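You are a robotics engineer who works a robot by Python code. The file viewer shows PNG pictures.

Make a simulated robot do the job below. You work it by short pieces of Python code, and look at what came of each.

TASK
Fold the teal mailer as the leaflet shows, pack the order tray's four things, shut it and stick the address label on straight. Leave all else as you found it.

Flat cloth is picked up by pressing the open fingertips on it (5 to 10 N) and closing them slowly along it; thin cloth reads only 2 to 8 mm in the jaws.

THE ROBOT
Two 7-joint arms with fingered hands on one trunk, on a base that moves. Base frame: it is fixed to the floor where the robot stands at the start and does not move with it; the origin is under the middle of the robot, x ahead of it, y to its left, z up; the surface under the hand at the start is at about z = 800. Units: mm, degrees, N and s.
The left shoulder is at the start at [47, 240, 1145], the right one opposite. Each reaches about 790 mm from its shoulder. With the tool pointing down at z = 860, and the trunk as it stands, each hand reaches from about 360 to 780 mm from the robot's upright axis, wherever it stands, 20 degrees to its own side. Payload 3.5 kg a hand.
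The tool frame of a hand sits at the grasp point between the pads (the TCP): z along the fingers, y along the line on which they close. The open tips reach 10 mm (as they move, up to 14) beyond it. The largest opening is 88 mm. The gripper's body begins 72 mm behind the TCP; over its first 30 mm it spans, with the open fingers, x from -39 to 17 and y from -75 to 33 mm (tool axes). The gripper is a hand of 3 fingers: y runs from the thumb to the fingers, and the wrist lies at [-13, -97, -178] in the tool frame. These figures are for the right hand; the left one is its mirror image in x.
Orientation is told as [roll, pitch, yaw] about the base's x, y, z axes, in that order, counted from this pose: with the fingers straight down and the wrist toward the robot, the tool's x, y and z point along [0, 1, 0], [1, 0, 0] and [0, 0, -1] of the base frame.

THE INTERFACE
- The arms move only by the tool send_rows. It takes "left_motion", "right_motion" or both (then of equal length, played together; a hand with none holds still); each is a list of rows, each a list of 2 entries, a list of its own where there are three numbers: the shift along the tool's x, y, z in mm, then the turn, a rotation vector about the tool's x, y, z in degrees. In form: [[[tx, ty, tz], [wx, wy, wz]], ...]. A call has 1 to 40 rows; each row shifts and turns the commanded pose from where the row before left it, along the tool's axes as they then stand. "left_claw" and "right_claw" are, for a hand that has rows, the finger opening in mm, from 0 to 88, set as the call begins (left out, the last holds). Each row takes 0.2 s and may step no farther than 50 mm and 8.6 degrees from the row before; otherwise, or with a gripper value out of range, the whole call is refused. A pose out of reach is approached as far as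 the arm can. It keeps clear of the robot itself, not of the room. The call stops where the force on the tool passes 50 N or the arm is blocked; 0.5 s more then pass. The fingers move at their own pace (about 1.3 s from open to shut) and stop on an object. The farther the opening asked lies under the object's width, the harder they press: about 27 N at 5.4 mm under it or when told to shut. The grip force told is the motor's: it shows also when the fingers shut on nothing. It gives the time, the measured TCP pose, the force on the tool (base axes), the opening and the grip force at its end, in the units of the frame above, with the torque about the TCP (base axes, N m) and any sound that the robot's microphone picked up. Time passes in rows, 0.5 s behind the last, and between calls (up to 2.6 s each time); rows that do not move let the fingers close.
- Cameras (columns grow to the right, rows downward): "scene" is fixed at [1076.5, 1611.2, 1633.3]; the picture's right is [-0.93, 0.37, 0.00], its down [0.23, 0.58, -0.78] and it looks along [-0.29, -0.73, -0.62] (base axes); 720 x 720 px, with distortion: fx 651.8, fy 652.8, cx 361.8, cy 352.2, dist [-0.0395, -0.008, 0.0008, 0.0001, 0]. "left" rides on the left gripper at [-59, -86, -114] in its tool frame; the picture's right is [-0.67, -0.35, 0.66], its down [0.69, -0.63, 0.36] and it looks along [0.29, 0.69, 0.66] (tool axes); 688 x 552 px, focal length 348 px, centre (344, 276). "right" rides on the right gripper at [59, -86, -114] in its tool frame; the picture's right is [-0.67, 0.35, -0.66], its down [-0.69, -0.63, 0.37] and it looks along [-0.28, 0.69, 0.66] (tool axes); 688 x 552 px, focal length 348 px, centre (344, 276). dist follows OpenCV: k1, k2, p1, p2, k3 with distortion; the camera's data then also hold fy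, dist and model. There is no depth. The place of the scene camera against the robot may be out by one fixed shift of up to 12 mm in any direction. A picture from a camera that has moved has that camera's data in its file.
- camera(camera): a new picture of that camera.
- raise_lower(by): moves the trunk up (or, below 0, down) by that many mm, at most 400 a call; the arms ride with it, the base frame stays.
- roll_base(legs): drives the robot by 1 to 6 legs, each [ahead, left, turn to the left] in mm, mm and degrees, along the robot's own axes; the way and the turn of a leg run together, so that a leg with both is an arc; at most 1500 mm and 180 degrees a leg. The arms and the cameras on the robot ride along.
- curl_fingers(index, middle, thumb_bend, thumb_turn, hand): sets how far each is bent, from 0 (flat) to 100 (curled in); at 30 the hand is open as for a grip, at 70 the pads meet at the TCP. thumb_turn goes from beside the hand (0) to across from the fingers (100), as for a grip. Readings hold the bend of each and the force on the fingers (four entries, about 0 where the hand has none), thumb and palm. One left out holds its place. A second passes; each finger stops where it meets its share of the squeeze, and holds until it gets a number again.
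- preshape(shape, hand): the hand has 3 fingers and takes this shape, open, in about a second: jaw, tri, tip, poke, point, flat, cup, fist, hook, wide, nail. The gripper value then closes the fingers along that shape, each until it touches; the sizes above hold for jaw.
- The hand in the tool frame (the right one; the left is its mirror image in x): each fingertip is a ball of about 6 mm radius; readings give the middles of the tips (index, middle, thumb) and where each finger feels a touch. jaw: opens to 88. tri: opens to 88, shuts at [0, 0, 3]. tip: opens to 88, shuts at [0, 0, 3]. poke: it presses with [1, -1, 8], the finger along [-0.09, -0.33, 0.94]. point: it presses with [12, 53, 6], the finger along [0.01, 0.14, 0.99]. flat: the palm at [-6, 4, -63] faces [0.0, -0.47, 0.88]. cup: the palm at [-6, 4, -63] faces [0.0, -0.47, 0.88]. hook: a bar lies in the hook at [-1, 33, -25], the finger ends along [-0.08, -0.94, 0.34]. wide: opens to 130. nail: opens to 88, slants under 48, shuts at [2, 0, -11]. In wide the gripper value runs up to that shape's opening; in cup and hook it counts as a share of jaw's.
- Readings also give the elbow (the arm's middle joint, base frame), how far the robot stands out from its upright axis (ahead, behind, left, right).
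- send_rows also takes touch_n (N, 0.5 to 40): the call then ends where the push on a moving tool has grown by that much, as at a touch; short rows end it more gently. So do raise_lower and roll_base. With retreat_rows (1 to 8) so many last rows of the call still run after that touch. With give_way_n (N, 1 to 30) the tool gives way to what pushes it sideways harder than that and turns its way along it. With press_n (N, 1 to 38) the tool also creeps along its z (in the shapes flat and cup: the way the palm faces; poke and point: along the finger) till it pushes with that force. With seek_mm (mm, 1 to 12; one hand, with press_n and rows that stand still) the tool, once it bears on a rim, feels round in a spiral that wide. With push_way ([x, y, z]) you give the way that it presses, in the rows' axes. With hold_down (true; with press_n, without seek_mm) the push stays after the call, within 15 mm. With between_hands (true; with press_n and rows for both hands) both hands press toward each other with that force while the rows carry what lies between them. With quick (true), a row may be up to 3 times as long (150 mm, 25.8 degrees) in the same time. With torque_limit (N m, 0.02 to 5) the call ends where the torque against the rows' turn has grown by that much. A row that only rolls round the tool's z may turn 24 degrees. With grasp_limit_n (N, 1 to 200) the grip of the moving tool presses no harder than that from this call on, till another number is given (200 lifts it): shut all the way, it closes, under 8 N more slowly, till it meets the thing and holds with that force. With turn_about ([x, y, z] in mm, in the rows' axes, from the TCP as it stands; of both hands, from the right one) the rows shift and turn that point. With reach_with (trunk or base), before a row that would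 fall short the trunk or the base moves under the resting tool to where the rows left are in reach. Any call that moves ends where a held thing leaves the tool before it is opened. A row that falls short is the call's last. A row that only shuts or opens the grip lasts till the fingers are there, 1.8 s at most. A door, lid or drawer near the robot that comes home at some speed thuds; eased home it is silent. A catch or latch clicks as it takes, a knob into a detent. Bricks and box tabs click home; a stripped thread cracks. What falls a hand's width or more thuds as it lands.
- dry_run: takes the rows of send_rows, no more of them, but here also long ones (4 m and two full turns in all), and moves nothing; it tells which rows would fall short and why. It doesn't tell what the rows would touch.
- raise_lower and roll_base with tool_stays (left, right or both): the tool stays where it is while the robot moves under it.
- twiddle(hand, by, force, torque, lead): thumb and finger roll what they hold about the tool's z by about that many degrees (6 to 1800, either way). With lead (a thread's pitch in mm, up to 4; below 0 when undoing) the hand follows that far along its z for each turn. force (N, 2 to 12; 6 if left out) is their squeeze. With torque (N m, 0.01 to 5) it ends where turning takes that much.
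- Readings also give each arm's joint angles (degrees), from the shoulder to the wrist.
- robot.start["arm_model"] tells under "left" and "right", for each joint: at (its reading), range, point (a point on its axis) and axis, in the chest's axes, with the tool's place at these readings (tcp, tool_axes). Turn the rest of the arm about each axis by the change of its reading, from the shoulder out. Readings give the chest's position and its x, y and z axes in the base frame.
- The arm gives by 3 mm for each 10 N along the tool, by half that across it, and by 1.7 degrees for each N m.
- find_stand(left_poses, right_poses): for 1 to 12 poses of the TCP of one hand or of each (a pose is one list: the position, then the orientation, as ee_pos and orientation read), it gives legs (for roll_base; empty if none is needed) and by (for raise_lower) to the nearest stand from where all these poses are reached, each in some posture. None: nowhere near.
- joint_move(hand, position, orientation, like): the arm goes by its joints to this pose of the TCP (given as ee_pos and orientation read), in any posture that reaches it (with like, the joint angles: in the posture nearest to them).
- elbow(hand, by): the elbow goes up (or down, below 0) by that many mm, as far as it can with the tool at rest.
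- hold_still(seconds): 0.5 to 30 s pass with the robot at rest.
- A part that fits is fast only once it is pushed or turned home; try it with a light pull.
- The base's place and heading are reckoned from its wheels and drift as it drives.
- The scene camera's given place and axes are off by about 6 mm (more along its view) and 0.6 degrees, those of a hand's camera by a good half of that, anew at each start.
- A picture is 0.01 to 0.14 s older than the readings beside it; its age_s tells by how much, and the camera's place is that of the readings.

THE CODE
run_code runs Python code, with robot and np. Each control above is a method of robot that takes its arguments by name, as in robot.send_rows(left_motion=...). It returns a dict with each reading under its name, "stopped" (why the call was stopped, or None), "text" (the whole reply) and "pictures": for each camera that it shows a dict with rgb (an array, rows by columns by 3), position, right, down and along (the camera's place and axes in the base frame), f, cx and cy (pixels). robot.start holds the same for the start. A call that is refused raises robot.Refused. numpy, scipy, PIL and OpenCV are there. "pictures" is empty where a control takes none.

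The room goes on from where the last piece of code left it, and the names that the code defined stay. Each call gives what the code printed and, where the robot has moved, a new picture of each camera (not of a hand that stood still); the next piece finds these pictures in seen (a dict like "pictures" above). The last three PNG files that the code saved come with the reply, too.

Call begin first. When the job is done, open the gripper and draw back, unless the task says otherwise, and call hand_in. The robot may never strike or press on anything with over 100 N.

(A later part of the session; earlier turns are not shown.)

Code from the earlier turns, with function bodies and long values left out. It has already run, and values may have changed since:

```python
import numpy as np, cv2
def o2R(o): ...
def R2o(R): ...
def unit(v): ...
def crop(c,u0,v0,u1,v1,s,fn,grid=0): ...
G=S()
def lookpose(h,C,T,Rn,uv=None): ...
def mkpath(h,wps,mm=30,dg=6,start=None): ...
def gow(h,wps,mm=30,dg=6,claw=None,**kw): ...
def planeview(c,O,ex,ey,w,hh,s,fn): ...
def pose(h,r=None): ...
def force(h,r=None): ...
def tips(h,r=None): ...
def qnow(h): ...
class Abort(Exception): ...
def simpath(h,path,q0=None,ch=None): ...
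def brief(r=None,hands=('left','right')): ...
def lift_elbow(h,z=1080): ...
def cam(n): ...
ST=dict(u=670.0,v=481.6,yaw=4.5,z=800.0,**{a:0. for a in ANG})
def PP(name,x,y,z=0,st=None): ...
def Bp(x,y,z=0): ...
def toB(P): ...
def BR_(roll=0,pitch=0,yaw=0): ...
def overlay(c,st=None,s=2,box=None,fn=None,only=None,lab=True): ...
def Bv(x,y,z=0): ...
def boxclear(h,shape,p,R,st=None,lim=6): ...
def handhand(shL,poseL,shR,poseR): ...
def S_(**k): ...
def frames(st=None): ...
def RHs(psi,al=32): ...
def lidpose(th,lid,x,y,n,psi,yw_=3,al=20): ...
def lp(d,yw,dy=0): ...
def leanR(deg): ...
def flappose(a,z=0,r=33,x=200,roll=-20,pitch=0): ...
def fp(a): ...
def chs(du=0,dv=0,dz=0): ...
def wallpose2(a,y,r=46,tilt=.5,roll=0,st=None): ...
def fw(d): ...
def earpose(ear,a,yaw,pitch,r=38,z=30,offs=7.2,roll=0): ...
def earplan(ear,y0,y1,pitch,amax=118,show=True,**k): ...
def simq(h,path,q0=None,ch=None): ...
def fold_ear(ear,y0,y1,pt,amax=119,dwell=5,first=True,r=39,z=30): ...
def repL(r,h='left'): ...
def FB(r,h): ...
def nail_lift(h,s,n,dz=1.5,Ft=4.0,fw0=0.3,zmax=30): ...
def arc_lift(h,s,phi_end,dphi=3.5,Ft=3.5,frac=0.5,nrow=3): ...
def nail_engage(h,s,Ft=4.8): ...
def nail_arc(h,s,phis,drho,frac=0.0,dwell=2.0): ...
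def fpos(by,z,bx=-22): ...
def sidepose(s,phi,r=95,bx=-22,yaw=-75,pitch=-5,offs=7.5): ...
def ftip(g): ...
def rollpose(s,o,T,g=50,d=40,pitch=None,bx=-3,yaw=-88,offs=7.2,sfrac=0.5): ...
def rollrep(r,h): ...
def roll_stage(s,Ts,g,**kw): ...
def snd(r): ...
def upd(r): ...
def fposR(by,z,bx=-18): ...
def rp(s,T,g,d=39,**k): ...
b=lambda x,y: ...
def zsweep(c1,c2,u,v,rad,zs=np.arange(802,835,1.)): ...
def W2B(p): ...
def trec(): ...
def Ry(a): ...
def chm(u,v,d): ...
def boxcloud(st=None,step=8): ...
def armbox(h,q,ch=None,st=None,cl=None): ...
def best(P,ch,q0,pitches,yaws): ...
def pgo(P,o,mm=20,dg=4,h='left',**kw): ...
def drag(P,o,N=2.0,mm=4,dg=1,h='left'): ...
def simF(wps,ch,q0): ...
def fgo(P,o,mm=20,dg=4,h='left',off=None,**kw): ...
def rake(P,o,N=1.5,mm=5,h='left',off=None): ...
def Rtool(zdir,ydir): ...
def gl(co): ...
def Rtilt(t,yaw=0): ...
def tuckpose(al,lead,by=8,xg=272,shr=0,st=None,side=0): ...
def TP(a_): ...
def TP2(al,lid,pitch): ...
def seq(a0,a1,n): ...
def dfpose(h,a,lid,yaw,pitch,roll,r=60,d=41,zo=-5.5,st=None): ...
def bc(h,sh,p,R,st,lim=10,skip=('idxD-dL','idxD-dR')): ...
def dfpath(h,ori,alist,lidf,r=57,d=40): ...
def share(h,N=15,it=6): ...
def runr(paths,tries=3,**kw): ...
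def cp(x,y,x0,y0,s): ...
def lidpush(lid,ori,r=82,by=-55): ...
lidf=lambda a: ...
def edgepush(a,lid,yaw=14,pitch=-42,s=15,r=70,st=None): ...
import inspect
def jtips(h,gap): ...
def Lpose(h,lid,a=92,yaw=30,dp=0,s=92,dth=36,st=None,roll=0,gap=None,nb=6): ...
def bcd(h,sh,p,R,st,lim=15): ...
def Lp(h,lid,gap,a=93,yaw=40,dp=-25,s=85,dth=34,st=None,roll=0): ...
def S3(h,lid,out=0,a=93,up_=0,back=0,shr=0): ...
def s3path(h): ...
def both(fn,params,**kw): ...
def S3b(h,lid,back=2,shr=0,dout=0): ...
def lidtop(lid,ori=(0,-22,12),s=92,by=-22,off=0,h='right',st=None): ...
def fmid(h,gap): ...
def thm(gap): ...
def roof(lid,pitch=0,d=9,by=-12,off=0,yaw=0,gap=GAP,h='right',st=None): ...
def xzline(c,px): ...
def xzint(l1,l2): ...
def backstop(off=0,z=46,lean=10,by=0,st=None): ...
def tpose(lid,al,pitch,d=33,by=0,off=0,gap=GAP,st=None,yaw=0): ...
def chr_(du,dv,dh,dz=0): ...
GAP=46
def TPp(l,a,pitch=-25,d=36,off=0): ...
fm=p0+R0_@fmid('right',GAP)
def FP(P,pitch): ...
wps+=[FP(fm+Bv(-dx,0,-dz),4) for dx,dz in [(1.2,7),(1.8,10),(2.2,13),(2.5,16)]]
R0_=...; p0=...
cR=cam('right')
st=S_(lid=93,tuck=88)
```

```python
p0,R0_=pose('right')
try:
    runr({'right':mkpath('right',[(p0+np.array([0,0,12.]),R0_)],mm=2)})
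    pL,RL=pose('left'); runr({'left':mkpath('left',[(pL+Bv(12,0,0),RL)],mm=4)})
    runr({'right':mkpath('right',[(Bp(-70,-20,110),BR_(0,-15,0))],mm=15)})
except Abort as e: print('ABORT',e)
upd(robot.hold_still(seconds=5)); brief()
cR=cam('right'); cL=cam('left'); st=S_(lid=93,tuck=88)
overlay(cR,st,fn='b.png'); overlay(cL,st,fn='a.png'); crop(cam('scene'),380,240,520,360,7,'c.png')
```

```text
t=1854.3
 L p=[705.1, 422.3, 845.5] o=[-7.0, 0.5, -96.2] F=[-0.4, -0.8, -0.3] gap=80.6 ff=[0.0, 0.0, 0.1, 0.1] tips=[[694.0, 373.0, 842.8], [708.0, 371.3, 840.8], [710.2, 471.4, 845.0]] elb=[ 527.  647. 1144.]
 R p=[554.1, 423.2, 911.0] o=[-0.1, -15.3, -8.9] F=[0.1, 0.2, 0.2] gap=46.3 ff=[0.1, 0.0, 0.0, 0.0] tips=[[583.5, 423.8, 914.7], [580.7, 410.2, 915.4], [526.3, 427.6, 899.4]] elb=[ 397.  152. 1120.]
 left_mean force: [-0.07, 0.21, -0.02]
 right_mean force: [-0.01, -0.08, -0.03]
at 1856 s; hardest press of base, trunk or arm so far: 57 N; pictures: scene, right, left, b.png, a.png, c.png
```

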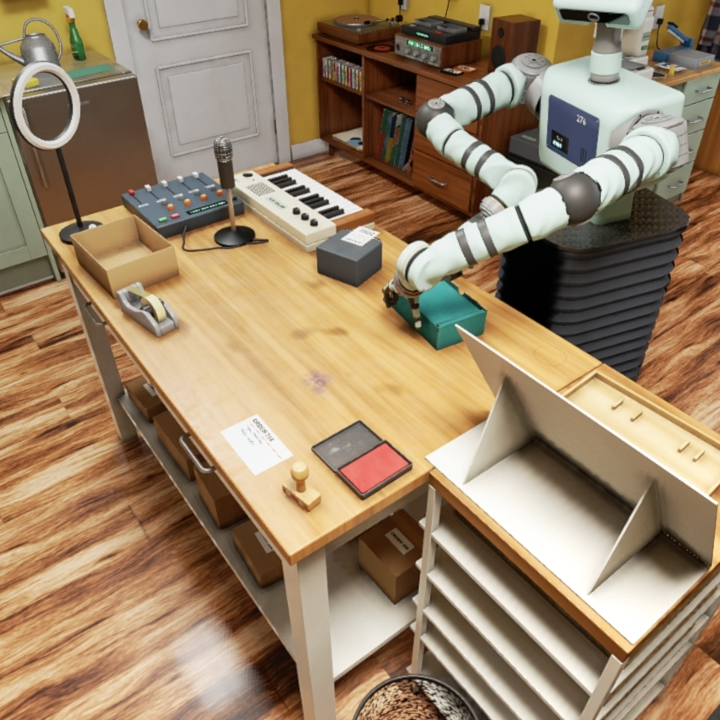

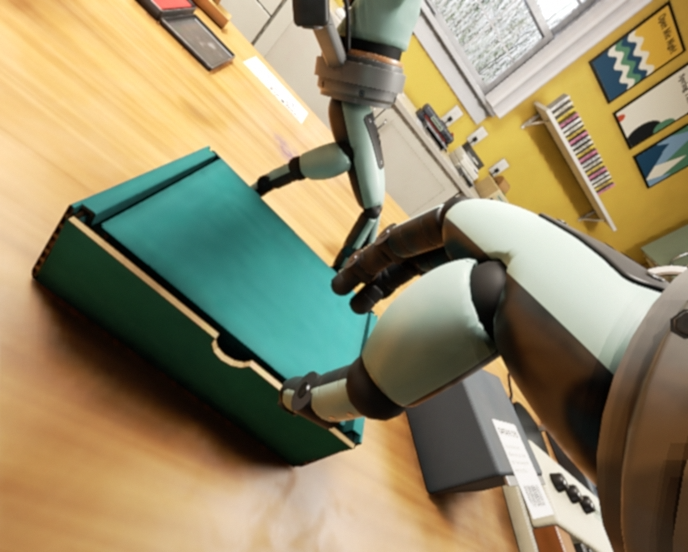

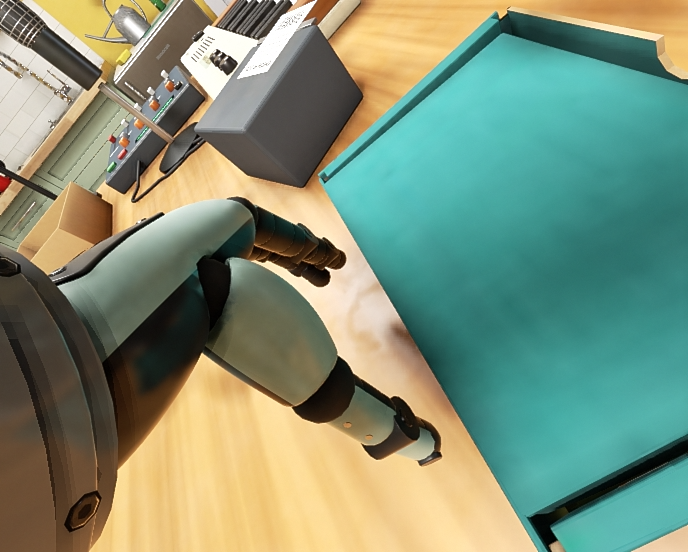

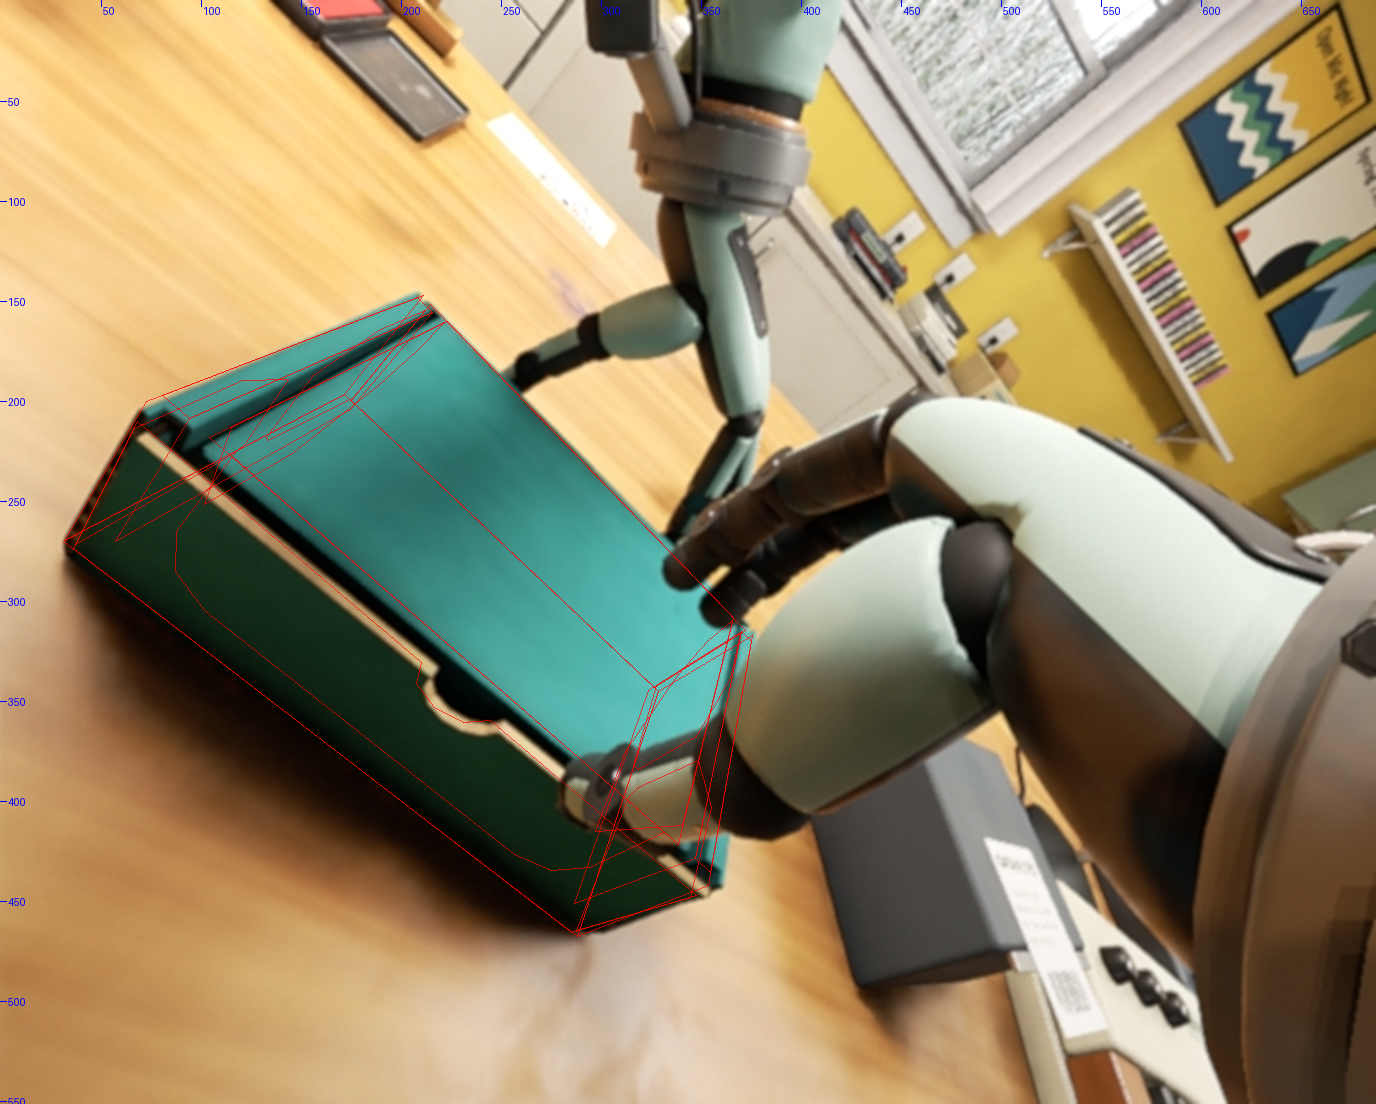

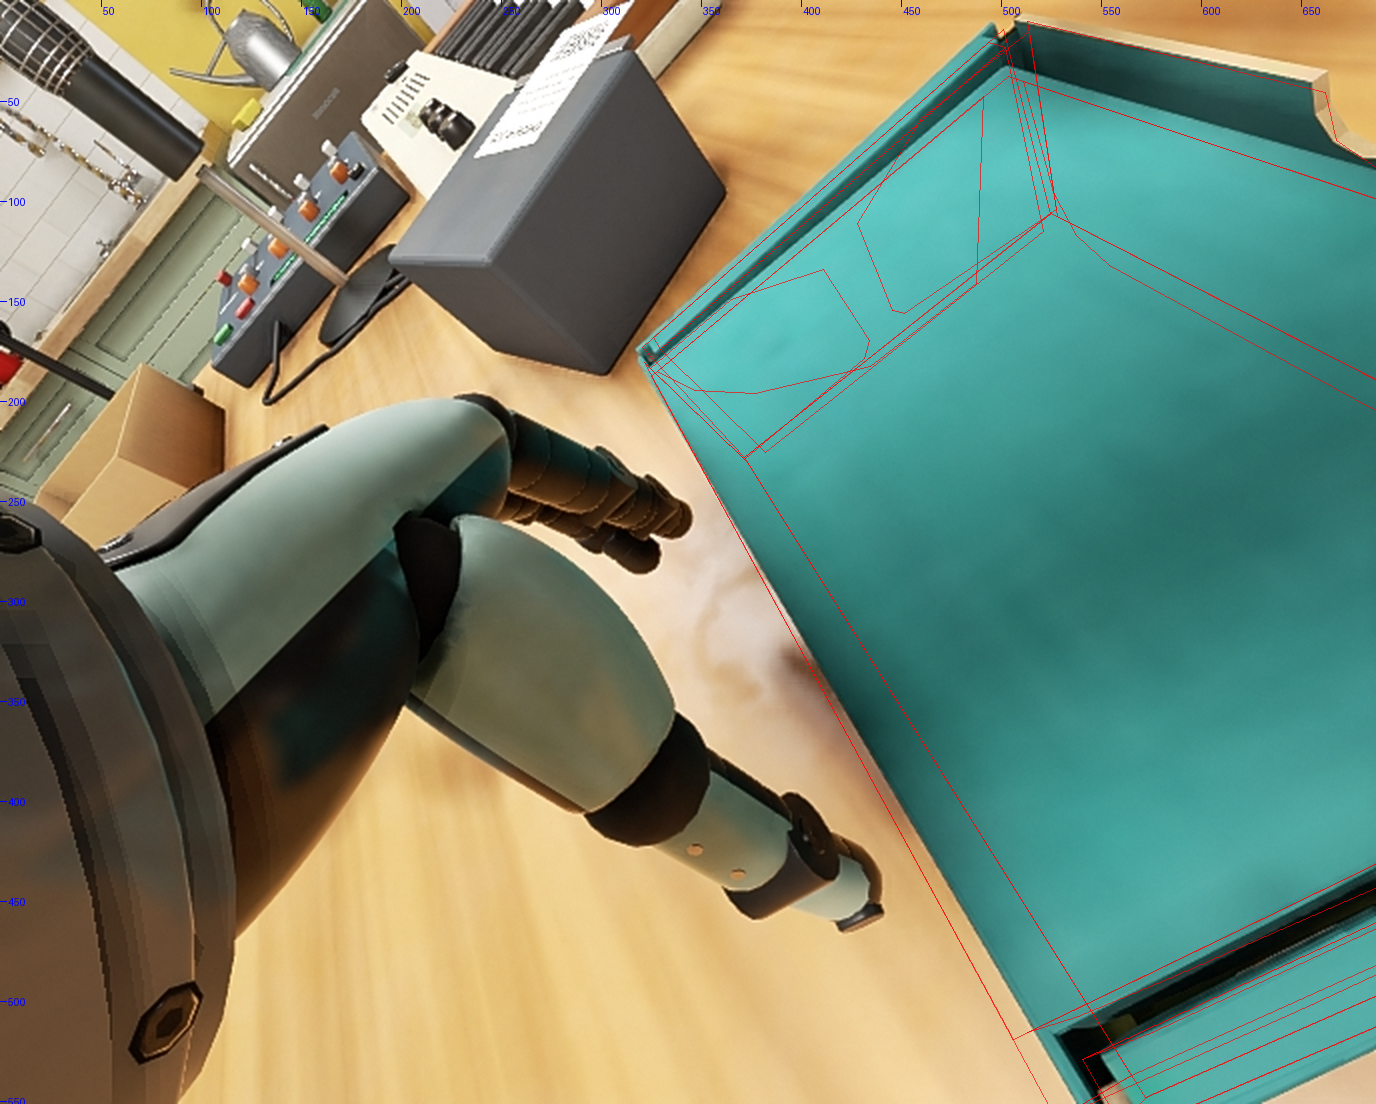

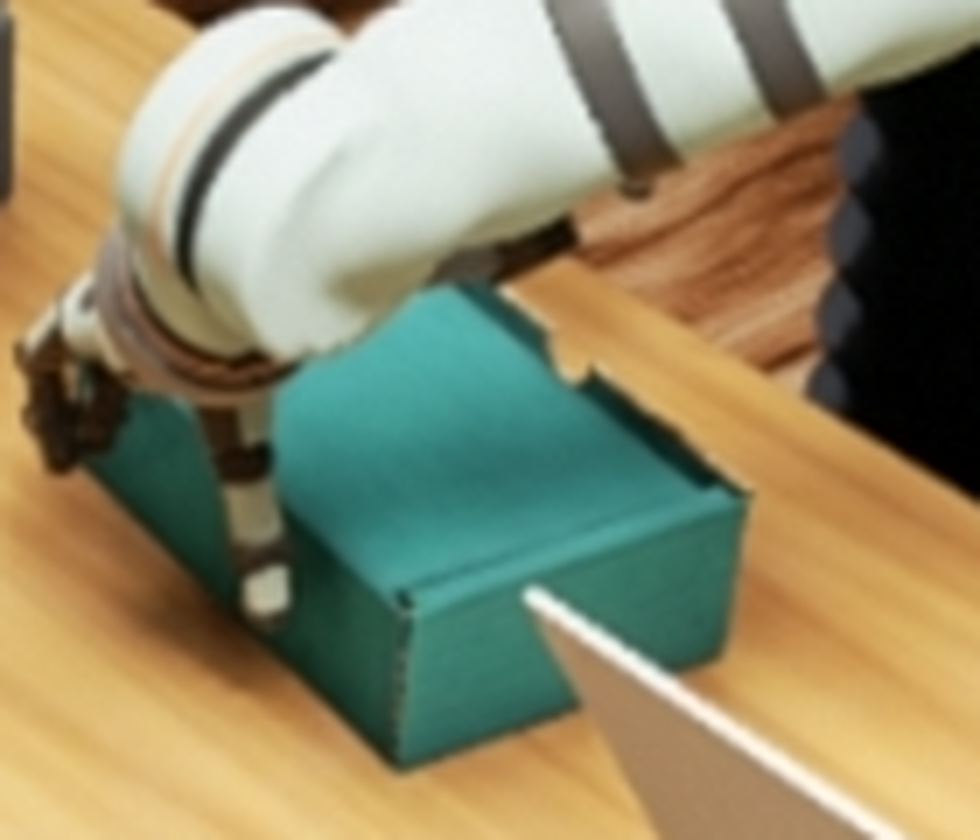

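```python
ST.update(lid=93,tuck=88,dL=88,dR=88,B=88.5); cl=boxcloud(ST)
def fwp(off,by=-24,z=46,pitch=-33):
    R=BR_(0,pitch,0); return PP('F',-60.5-z,by,-6-off)-R@thm(GAP),R
p,R=fwp(8); print(boxclear('right','jaw46',p,R,ST,15),boxclear('right','jaw46',*fwp(-4),S_(F=91),15),simpath('right',mkpath('right',[(p,R)])))
try:
    pL,RL=pose('left'); runr({'left':mkpath('left',[(pL+Bv(-10.5,0,0),RL)],mm=4)})
    runr({'right':mkpath('right',[(p+Bv(-5,0,25),R),(p,R)],mm=10)})
    for off in [2,0,-2,-4,-6,-7.5,-9]:
        runr({'right':mkpath('right',[fwp(off)],mm=2)})
        ff=G.last['right_finger forces']; print(off,toB(tips('right')[2]).round(1),ff,G.last['left_finger forces'],toB(tips('left')[0]).round(1))
        if ff[4]>5: break
except Abort as e: print('ABORT',e)
cR=cam('right'); cL=cam('left')
overlay(cL,ST,fn='a.png'); crop(cam('scene'),380,240,520,360,7,'c.png')
```

```text
thD-F:8o thD-F:-0o thM-F:11o thD-lid:9i thD-tuck:6o {'clear': (88, 'flange', 'table'), 'err': 0.0, 'margin': 16, 'elbow_z': 1077, 'q': array([  86.,    5., -100.,   94.,   46., -117.,  156.])}
2 [-72.3 -22.8  44.1] [0.0, 0.0, 0.1, 0.0, 0.4, 0.1] [0.0, 0.1, 0.0, 0.1, 0.0, 0.1] [ 67.5 -49.7  43.6]
0 [-71.2 -25.6  44.1] [0.0, 0.0, 0.0, 0.1, 1.5, 0.0] [0.9, 0.0, 0.0, 0.0, 0.0, 0.0] [ 68.9 -49.6  43.9]
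-2 [-69.2 -23.6  45. ] [0.1, 0.1, 0.1, 0.0, 3.2, 0.1] [3.1, 0.0, 0.1, 0.0, 0.5, 0.0] [ 68.6 -48.6  43.4]
-4 [-65.8 -25.   46. ] [0.0, 0.0, 0.0, 0.1, 4.2, 0.0] [3.8, 0.1, 0.0, 0.0, 0.4, 0.0] [ 68.7 -48.9  45.1]
-6 [-64.2 -24.5  45.3] [0.1, 0.1, 0.1, 0.0, 4.6, 0.0] [3.6, 0.1, 0.1, 0.0, 0.7, 0.0] [ 68.4 -47.9  44.2]
-7.5 [-64.2 -24.2  46. ] [0.0, 0.1, 0.0, 0.1, 4.5, 0.1] [3.4, 0.0, 0.0, 0.0, 0.9, 0.0] [ 68.2 -48.3  44.3]
-9 [-61.  -22.8  45.3] [0.0, 0.0, 0.1, 0.0, 5.5, 0.0] [4.2, 0.0, 0.0, 0.0, 0.8, 0.0] [ 69.1 -46.2  42.4]
at 1868 s; hardest press of base, trunk or arm so far: 57 N; pictures: scene, right, left, a.png, c.png
```

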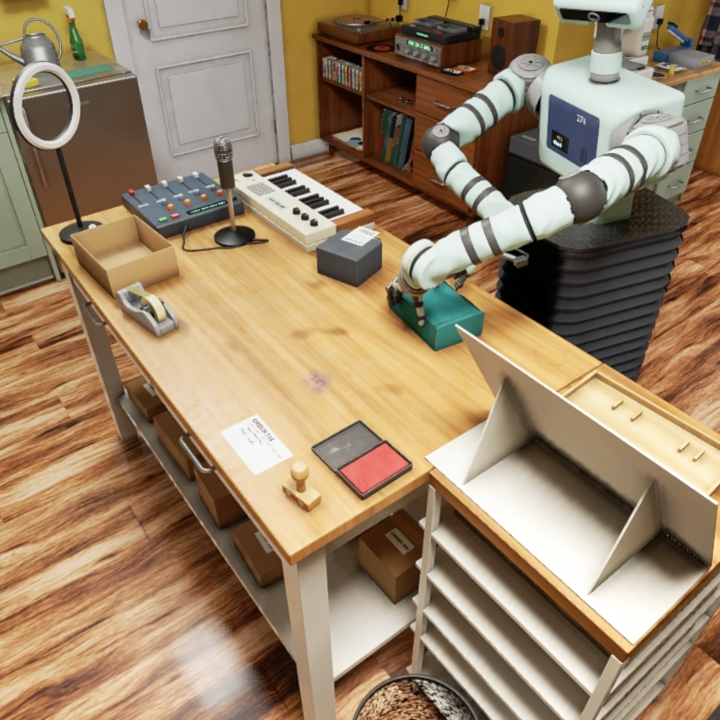

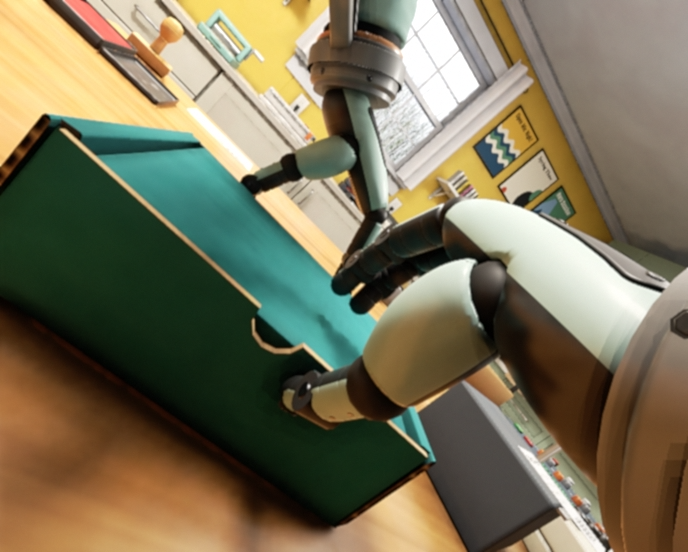

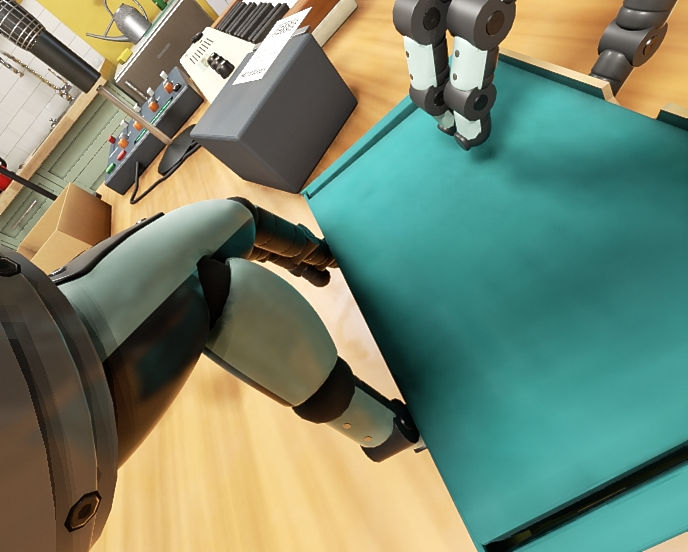

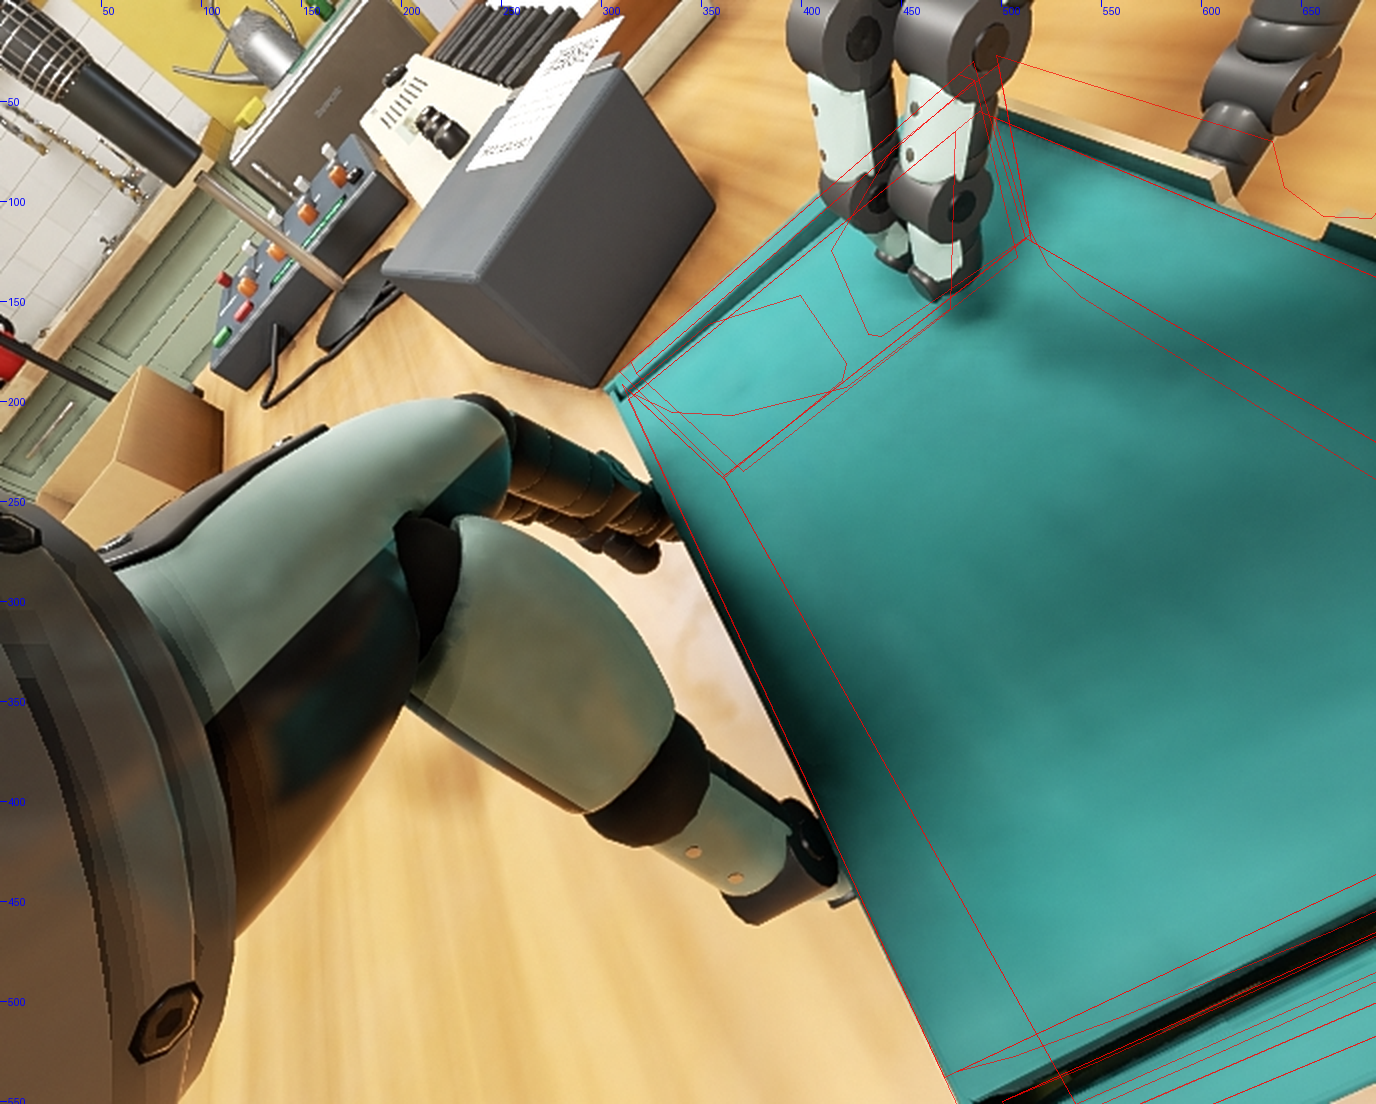

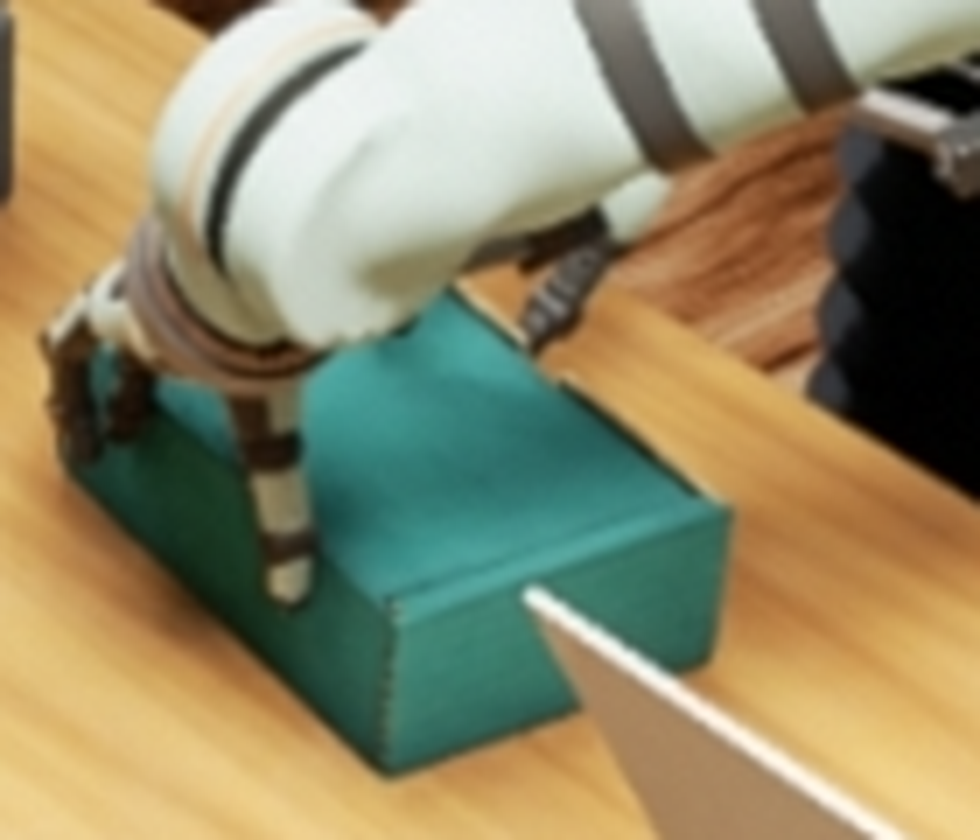

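```python
upd(robot.hold_still(seconds=20)); brief()
try:
    runr({'right':mkpath('right',[fwp(8)],mm=3)})
    pL,RL=pose('left'); runr({'left':mkpath('left',[(pL+Bv(14,0,0),RL)],mm=4)})
    p,R=fwp(8); runr({'right':mkpath('right',[(p+Bv(-10,0,30),R),(Bp(-70,-20,120),BR_(0,-10,0))],mm=15)})
except Abort as e: print('ABORT',e)
upd(robot.hold_still(seconds=3)); brief()
cR=cam('right'); cL=cam('left')
overlay(cR,ST,fn='b.png');overlay(cL,ST,fn='a.png'); crop(cam('scene'),380,240,520,360,7,'c.png')
```

```text
t=1890.1
 L p=[697.0, 422.8, 845.1] o=[-6.9, 0.5, -95.8] F=[7.6, -0.9, 0.1] gap=76.8 ff=[4.4, 0.0, 2.2, 0.0] tips=[[686.5, 372.5, 843.6], [700.2, 371.8, 840.4], [701.2, 468.4, 845.6]] elb=[ 527.  662. 1151.]
 R p=[586.3, 414.6, 864.5] o=[-0.2, -33.1, -8.4] F=[-6.9, 0.2, -1.3] gap=45.2 ff=[0.1, 0.0, 6.7, 0.1] tips=[[613.3, 415.7, 876.9], [610.4, 402.2, 877.4], [562.9, 418.1, 845.9]] elb=[ 380.  159. 1061.]
 left_mean force: [6.47, 1.28, -0.61]
 left_touch: [[-10.8, 50.2, 1.3], None, [-5.8, -46.6, 0.3]]
 right_mean force: [-6.44, -1.28, -0.57]
 right_touch: [None, None, [0.2, -26.0, 4.6]]
t=1898.1
 L p=[707.5, 419.8, 845.6] o=[-7.1, 0.5, -96.0] F=[-0.1, -0.5, -0.9] gap=86.4 ff=[0.0, 0.1, 0.1, 0.1] tips=[[696.7, 372.4, 843.6], [710.5, 368.7, 840.9], [713.3, 469.7, 845.2]] elb=[ 523.  647. 1143.]
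 R p=[553.9, 423.6, 920.8] o=[0.1, -10.3, -9.0] F=[0.7, 0.1, -0.3] gap=44.9 ff=[0.0, 0.0, 0.1, 0.0] tips=[[583.6, 424.0, 922.0], [580.8, 410.5, 922.7], [526.7, 428.4, 913.0]] elb=[ 389.  145. 1080.]
 left_mean force: [0.09, 0.08, -0.03]
 right_mean force: [0.04, 0.0, -0.02]
at 1898 s; hardest press of base, trunk or arm so far: 57 N; pictures: scene, right, left, b.png, a.png, c.png
```

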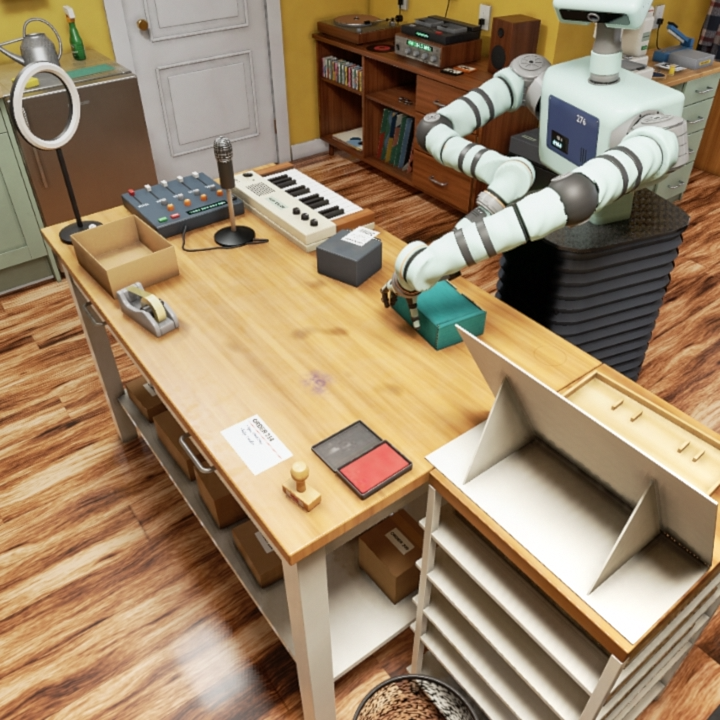

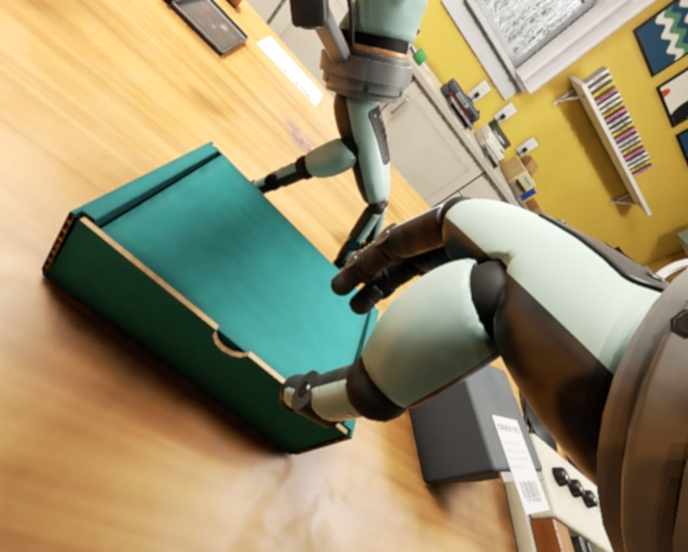

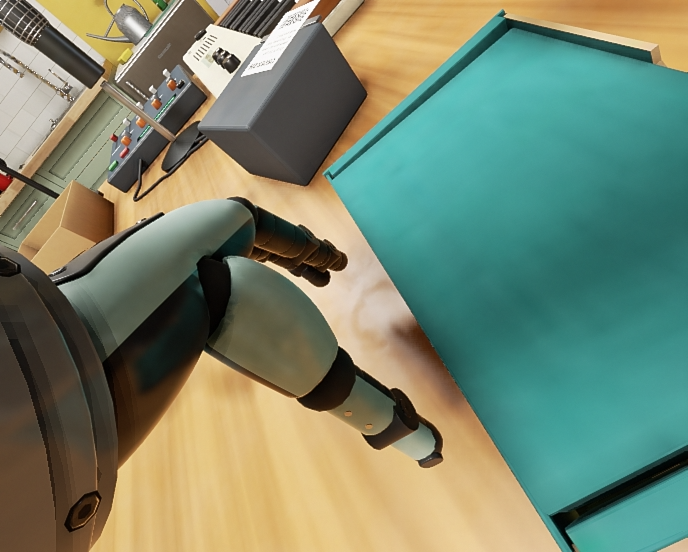

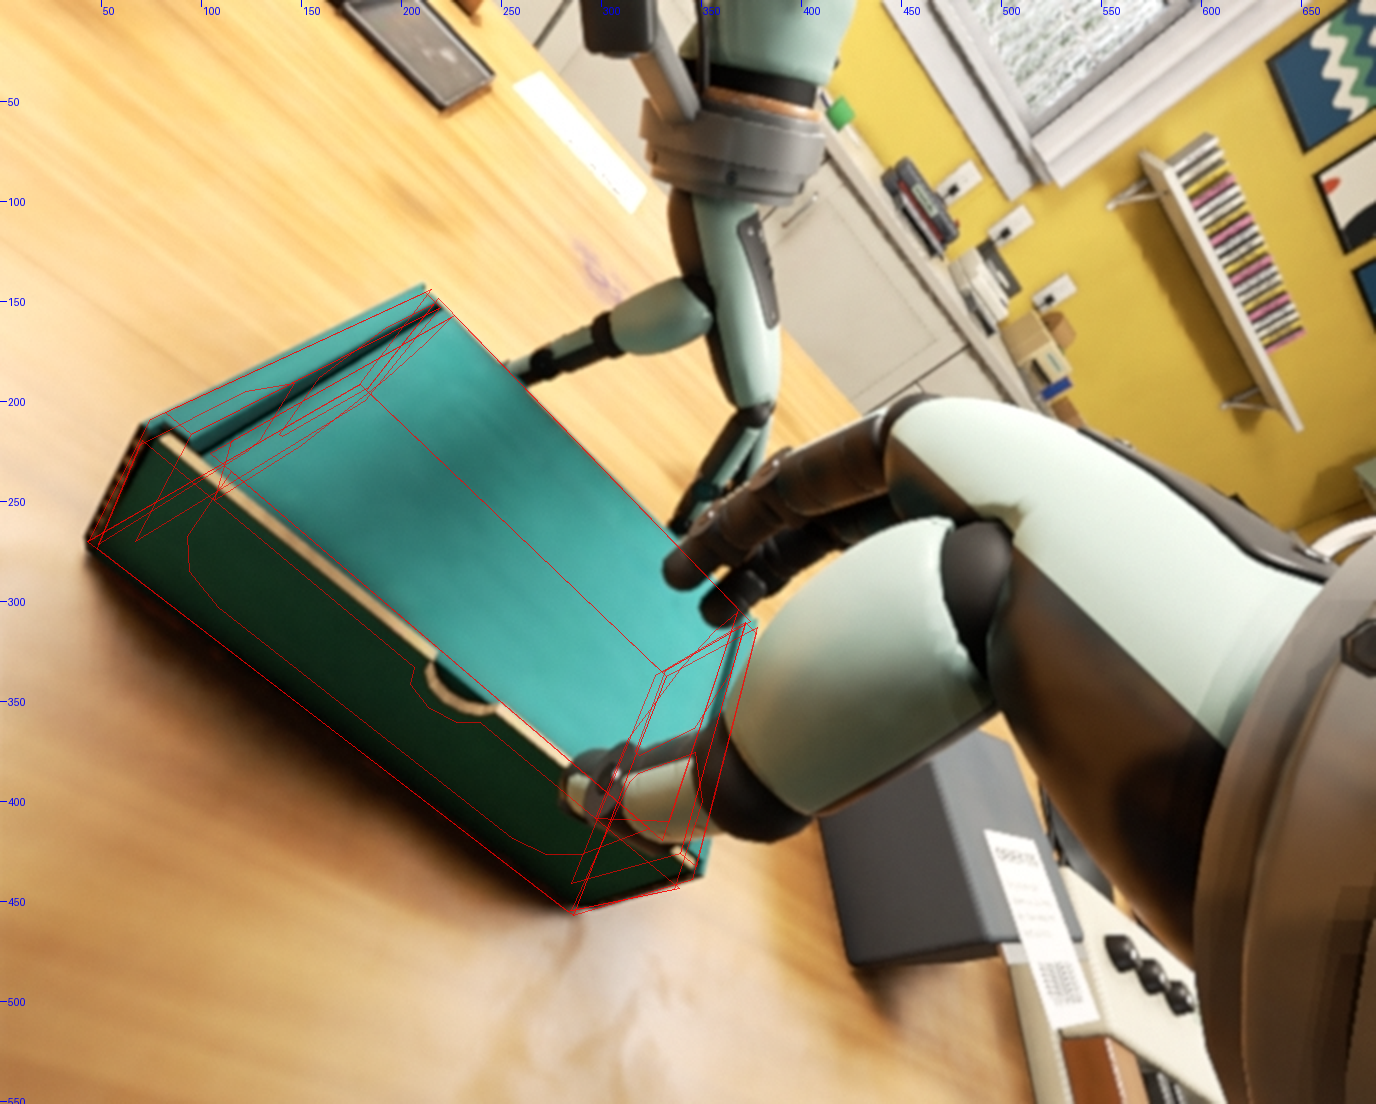

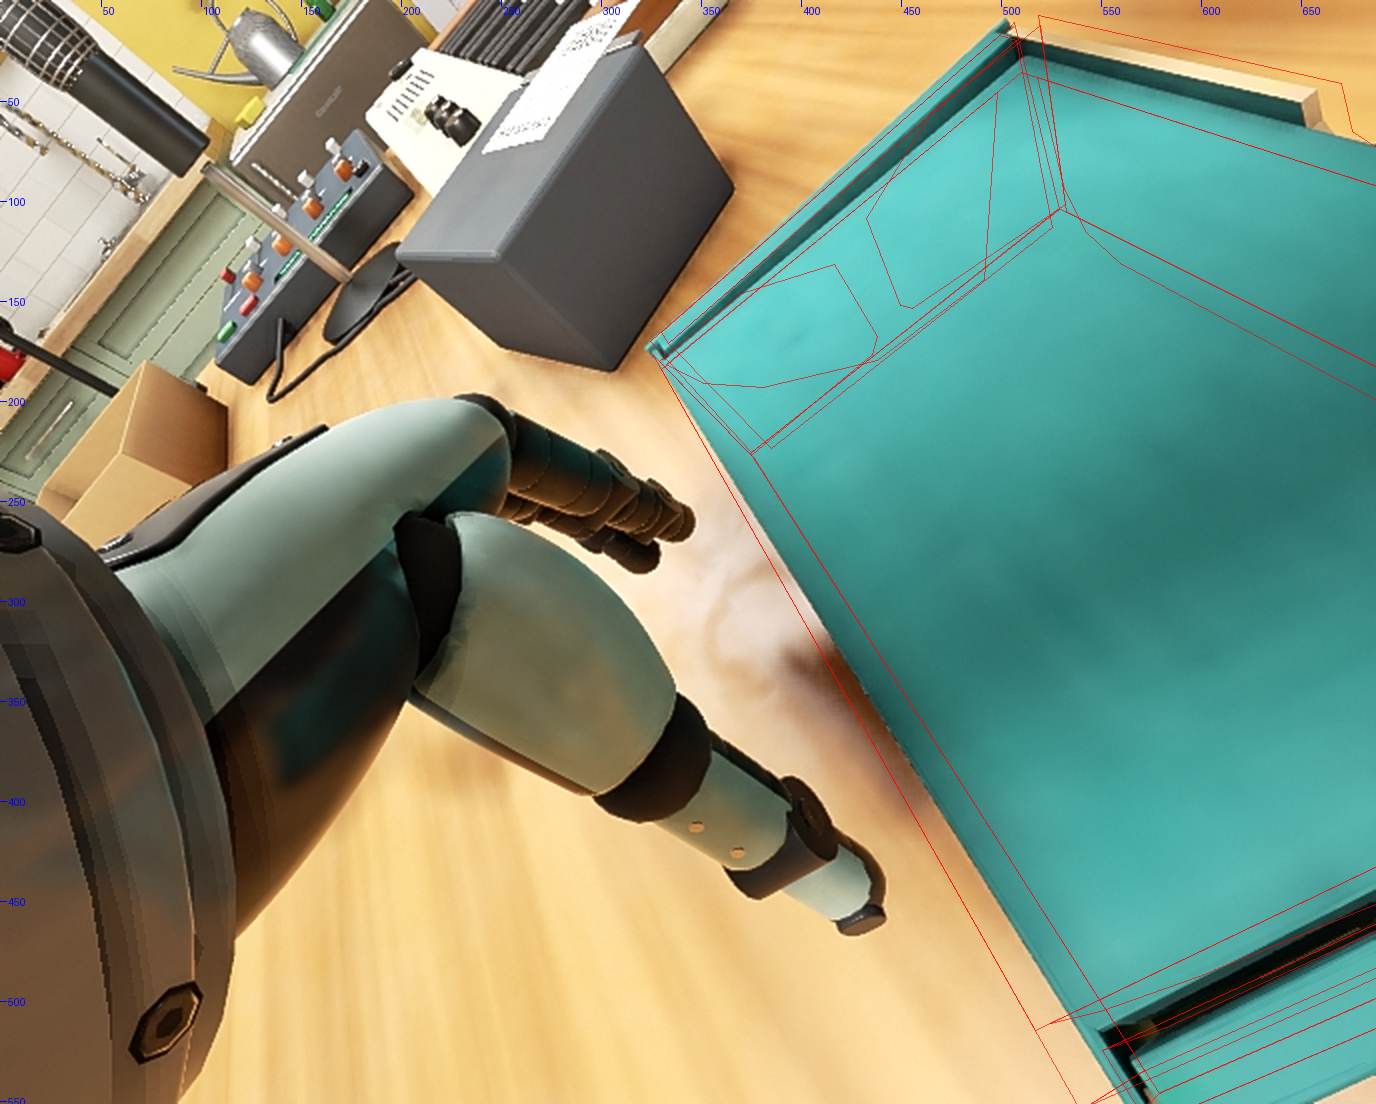

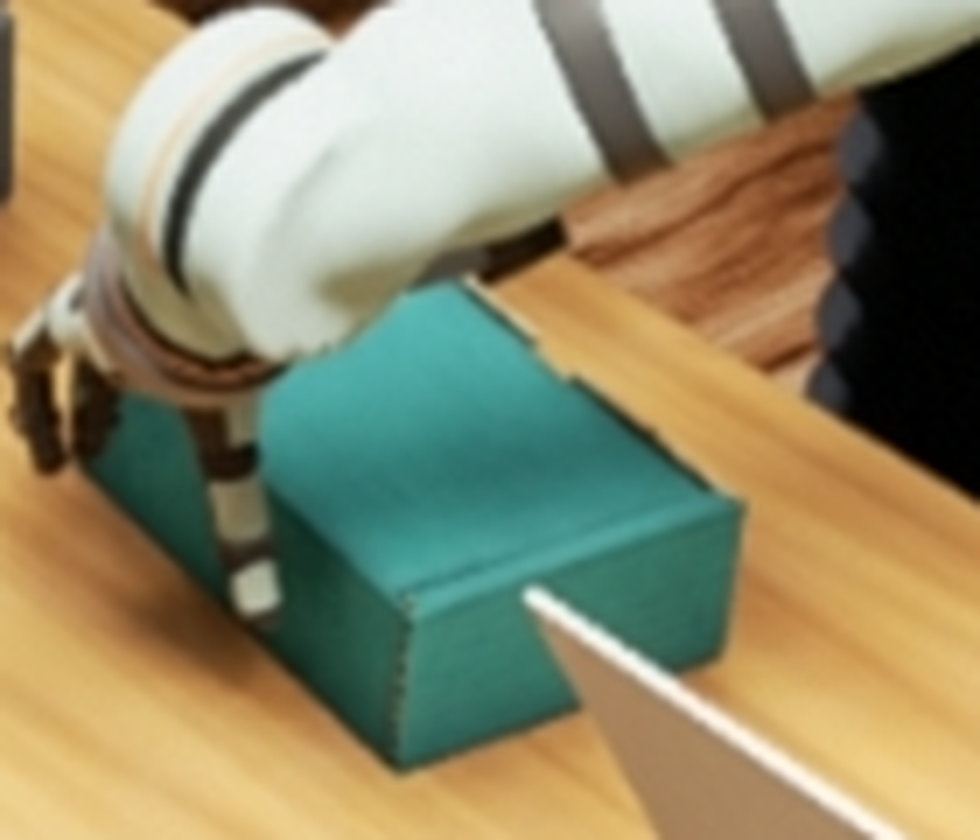

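```python
ST.update(F=90.5,B=90,lid=91,tuck=89); cl=boxcloud(ST)
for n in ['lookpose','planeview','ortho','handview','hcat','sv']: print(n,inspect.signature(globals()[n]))
pL,RL=pose('left')
try:
    gow('left',[(pL+Bv(5,0,60),RL),(pL+Bv(-10,120,90),BR_(0,-5,-60)),(np.array([640,680,960.]),o2R([0,-10,-20]))],mm=30)
except Abort as e: print('ABORT',e)
brief()
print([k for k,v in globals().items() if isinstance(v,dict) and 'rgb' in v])
```

```text
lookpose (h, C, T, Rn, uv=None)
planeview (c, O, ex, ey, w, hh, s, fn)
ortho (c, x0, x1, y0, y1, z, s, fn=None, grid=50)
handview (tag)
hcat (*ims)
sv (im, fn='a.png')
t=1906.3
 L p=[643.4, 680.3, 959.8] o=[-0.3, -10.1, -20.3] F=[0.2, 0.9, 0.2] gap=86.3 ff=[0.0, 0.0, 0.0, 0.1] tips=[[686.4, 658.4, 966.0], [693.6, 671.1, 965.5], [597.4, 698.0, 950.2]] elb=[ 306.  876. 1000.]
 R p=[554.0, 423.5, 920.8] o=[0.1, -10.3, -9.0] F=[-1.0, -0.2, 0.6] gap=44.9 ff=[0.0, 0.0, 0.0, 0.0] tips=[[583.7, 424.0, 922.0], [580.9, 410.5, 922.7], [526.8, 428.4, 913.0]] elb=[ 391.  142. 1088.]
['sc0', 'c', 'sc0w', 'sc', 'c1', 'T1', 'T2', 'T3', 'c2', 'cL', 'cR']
at 1906 s; hardest press of base, trunk or arm so far: 57 N; pictures: scene, left
```

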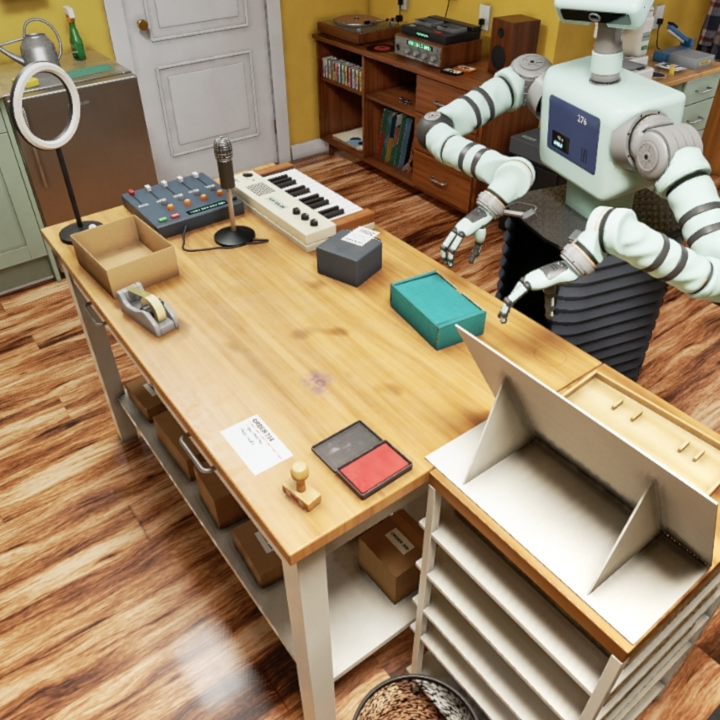

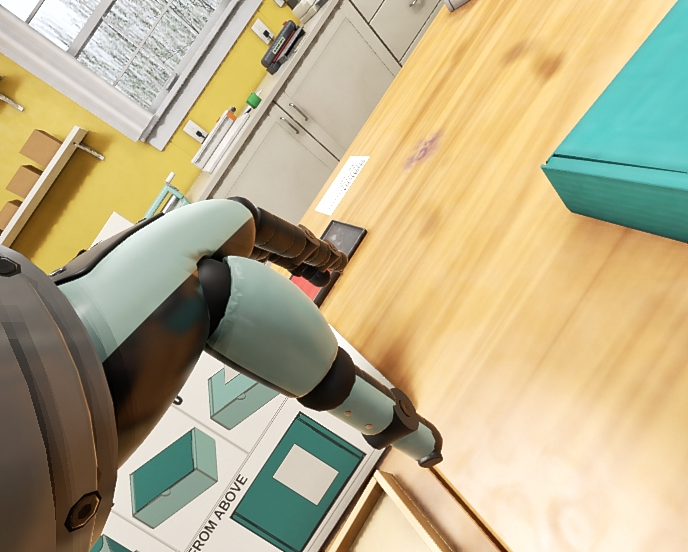

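```python
lift_elbow('left',1100)
best_=None
for C in [(560,830,980),(540,800,1000),(520,850,1020),(560,780,960)]:
    p,R=lookpose('left',np.array(C,float),np.array([760,830,860.]),o2R([0,-10,30]),uv=(520,230))
    s_=simpath('left',mkpath('left',[(p,R)])); print(C,p.round(),R2o(R).round(),s_)
```

```text
(560, 830, 980) [666. 907. 898.] [-14. -23.  23.] {'clear': (115, 'flange', 'tray'), 'err': 0.0, 'margin': 2, 'elbow_z': 909, 'q': array([   1.,   34.,   45.,  101., -159.,   66.,  170.])}
(540, 800, 1000) [636. 892. 921.] [-10. -23.  26.] {'clear': (136, 'flange', 'tray'), 'err': 18.6, 'margin': 2, 'elbow_z': 905, 'q': array([  -3.,   32.,   48.,  111., -162.,   71.,  170.])}
(520, 850, 1020) [625. 918. 929.] [-16. -19.  20.] {'clear': (152, 'flange', 'tray'), 'err': 0.0, 'margin': 2, 'elbow_z': 935, 'q': array([  -7.,   40.,   49.,  105., -149.,   72.,  170.])}
(560, 780, 960) [655. 885. 899.] [ -8. -30.  29.] {'clear': (95, 'flange', 'tray'), 'err': 29.7, 'margin': 2, 'elbow_z': 882, 'q': array([  -1.,   24.,   46.,  108., -162.,   55.,  170.])}
at 1907 s; hardest press of base, trunk or arm so far: 57 N; pictures: scene
```

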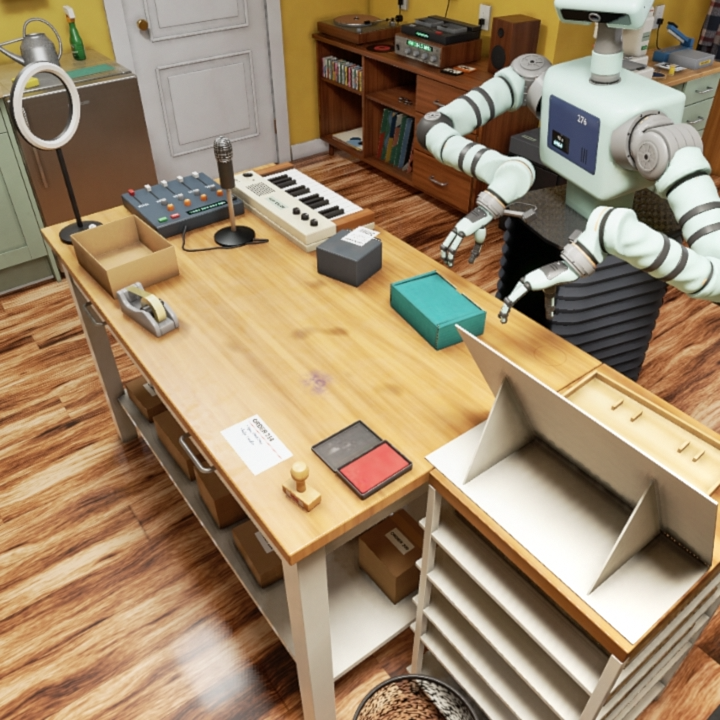

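```python
print(qnow('left').round())
cL=cam('left')
ey=unit(np.array([160,0,257.]))
planeview(cL,np.array([720,900,800.])+ey*190,np.array([0,-1.,0]),-ey,200,190,5,'a.png')
crop(cL,200,340,400,552,5,'b.png')
```

```text
[   6.   59.   17.  122. -150.   85.  172.]
at 1907 s; hardest press of base, trunk or arm so far: 57 N; pictures: a.png, b.png
```

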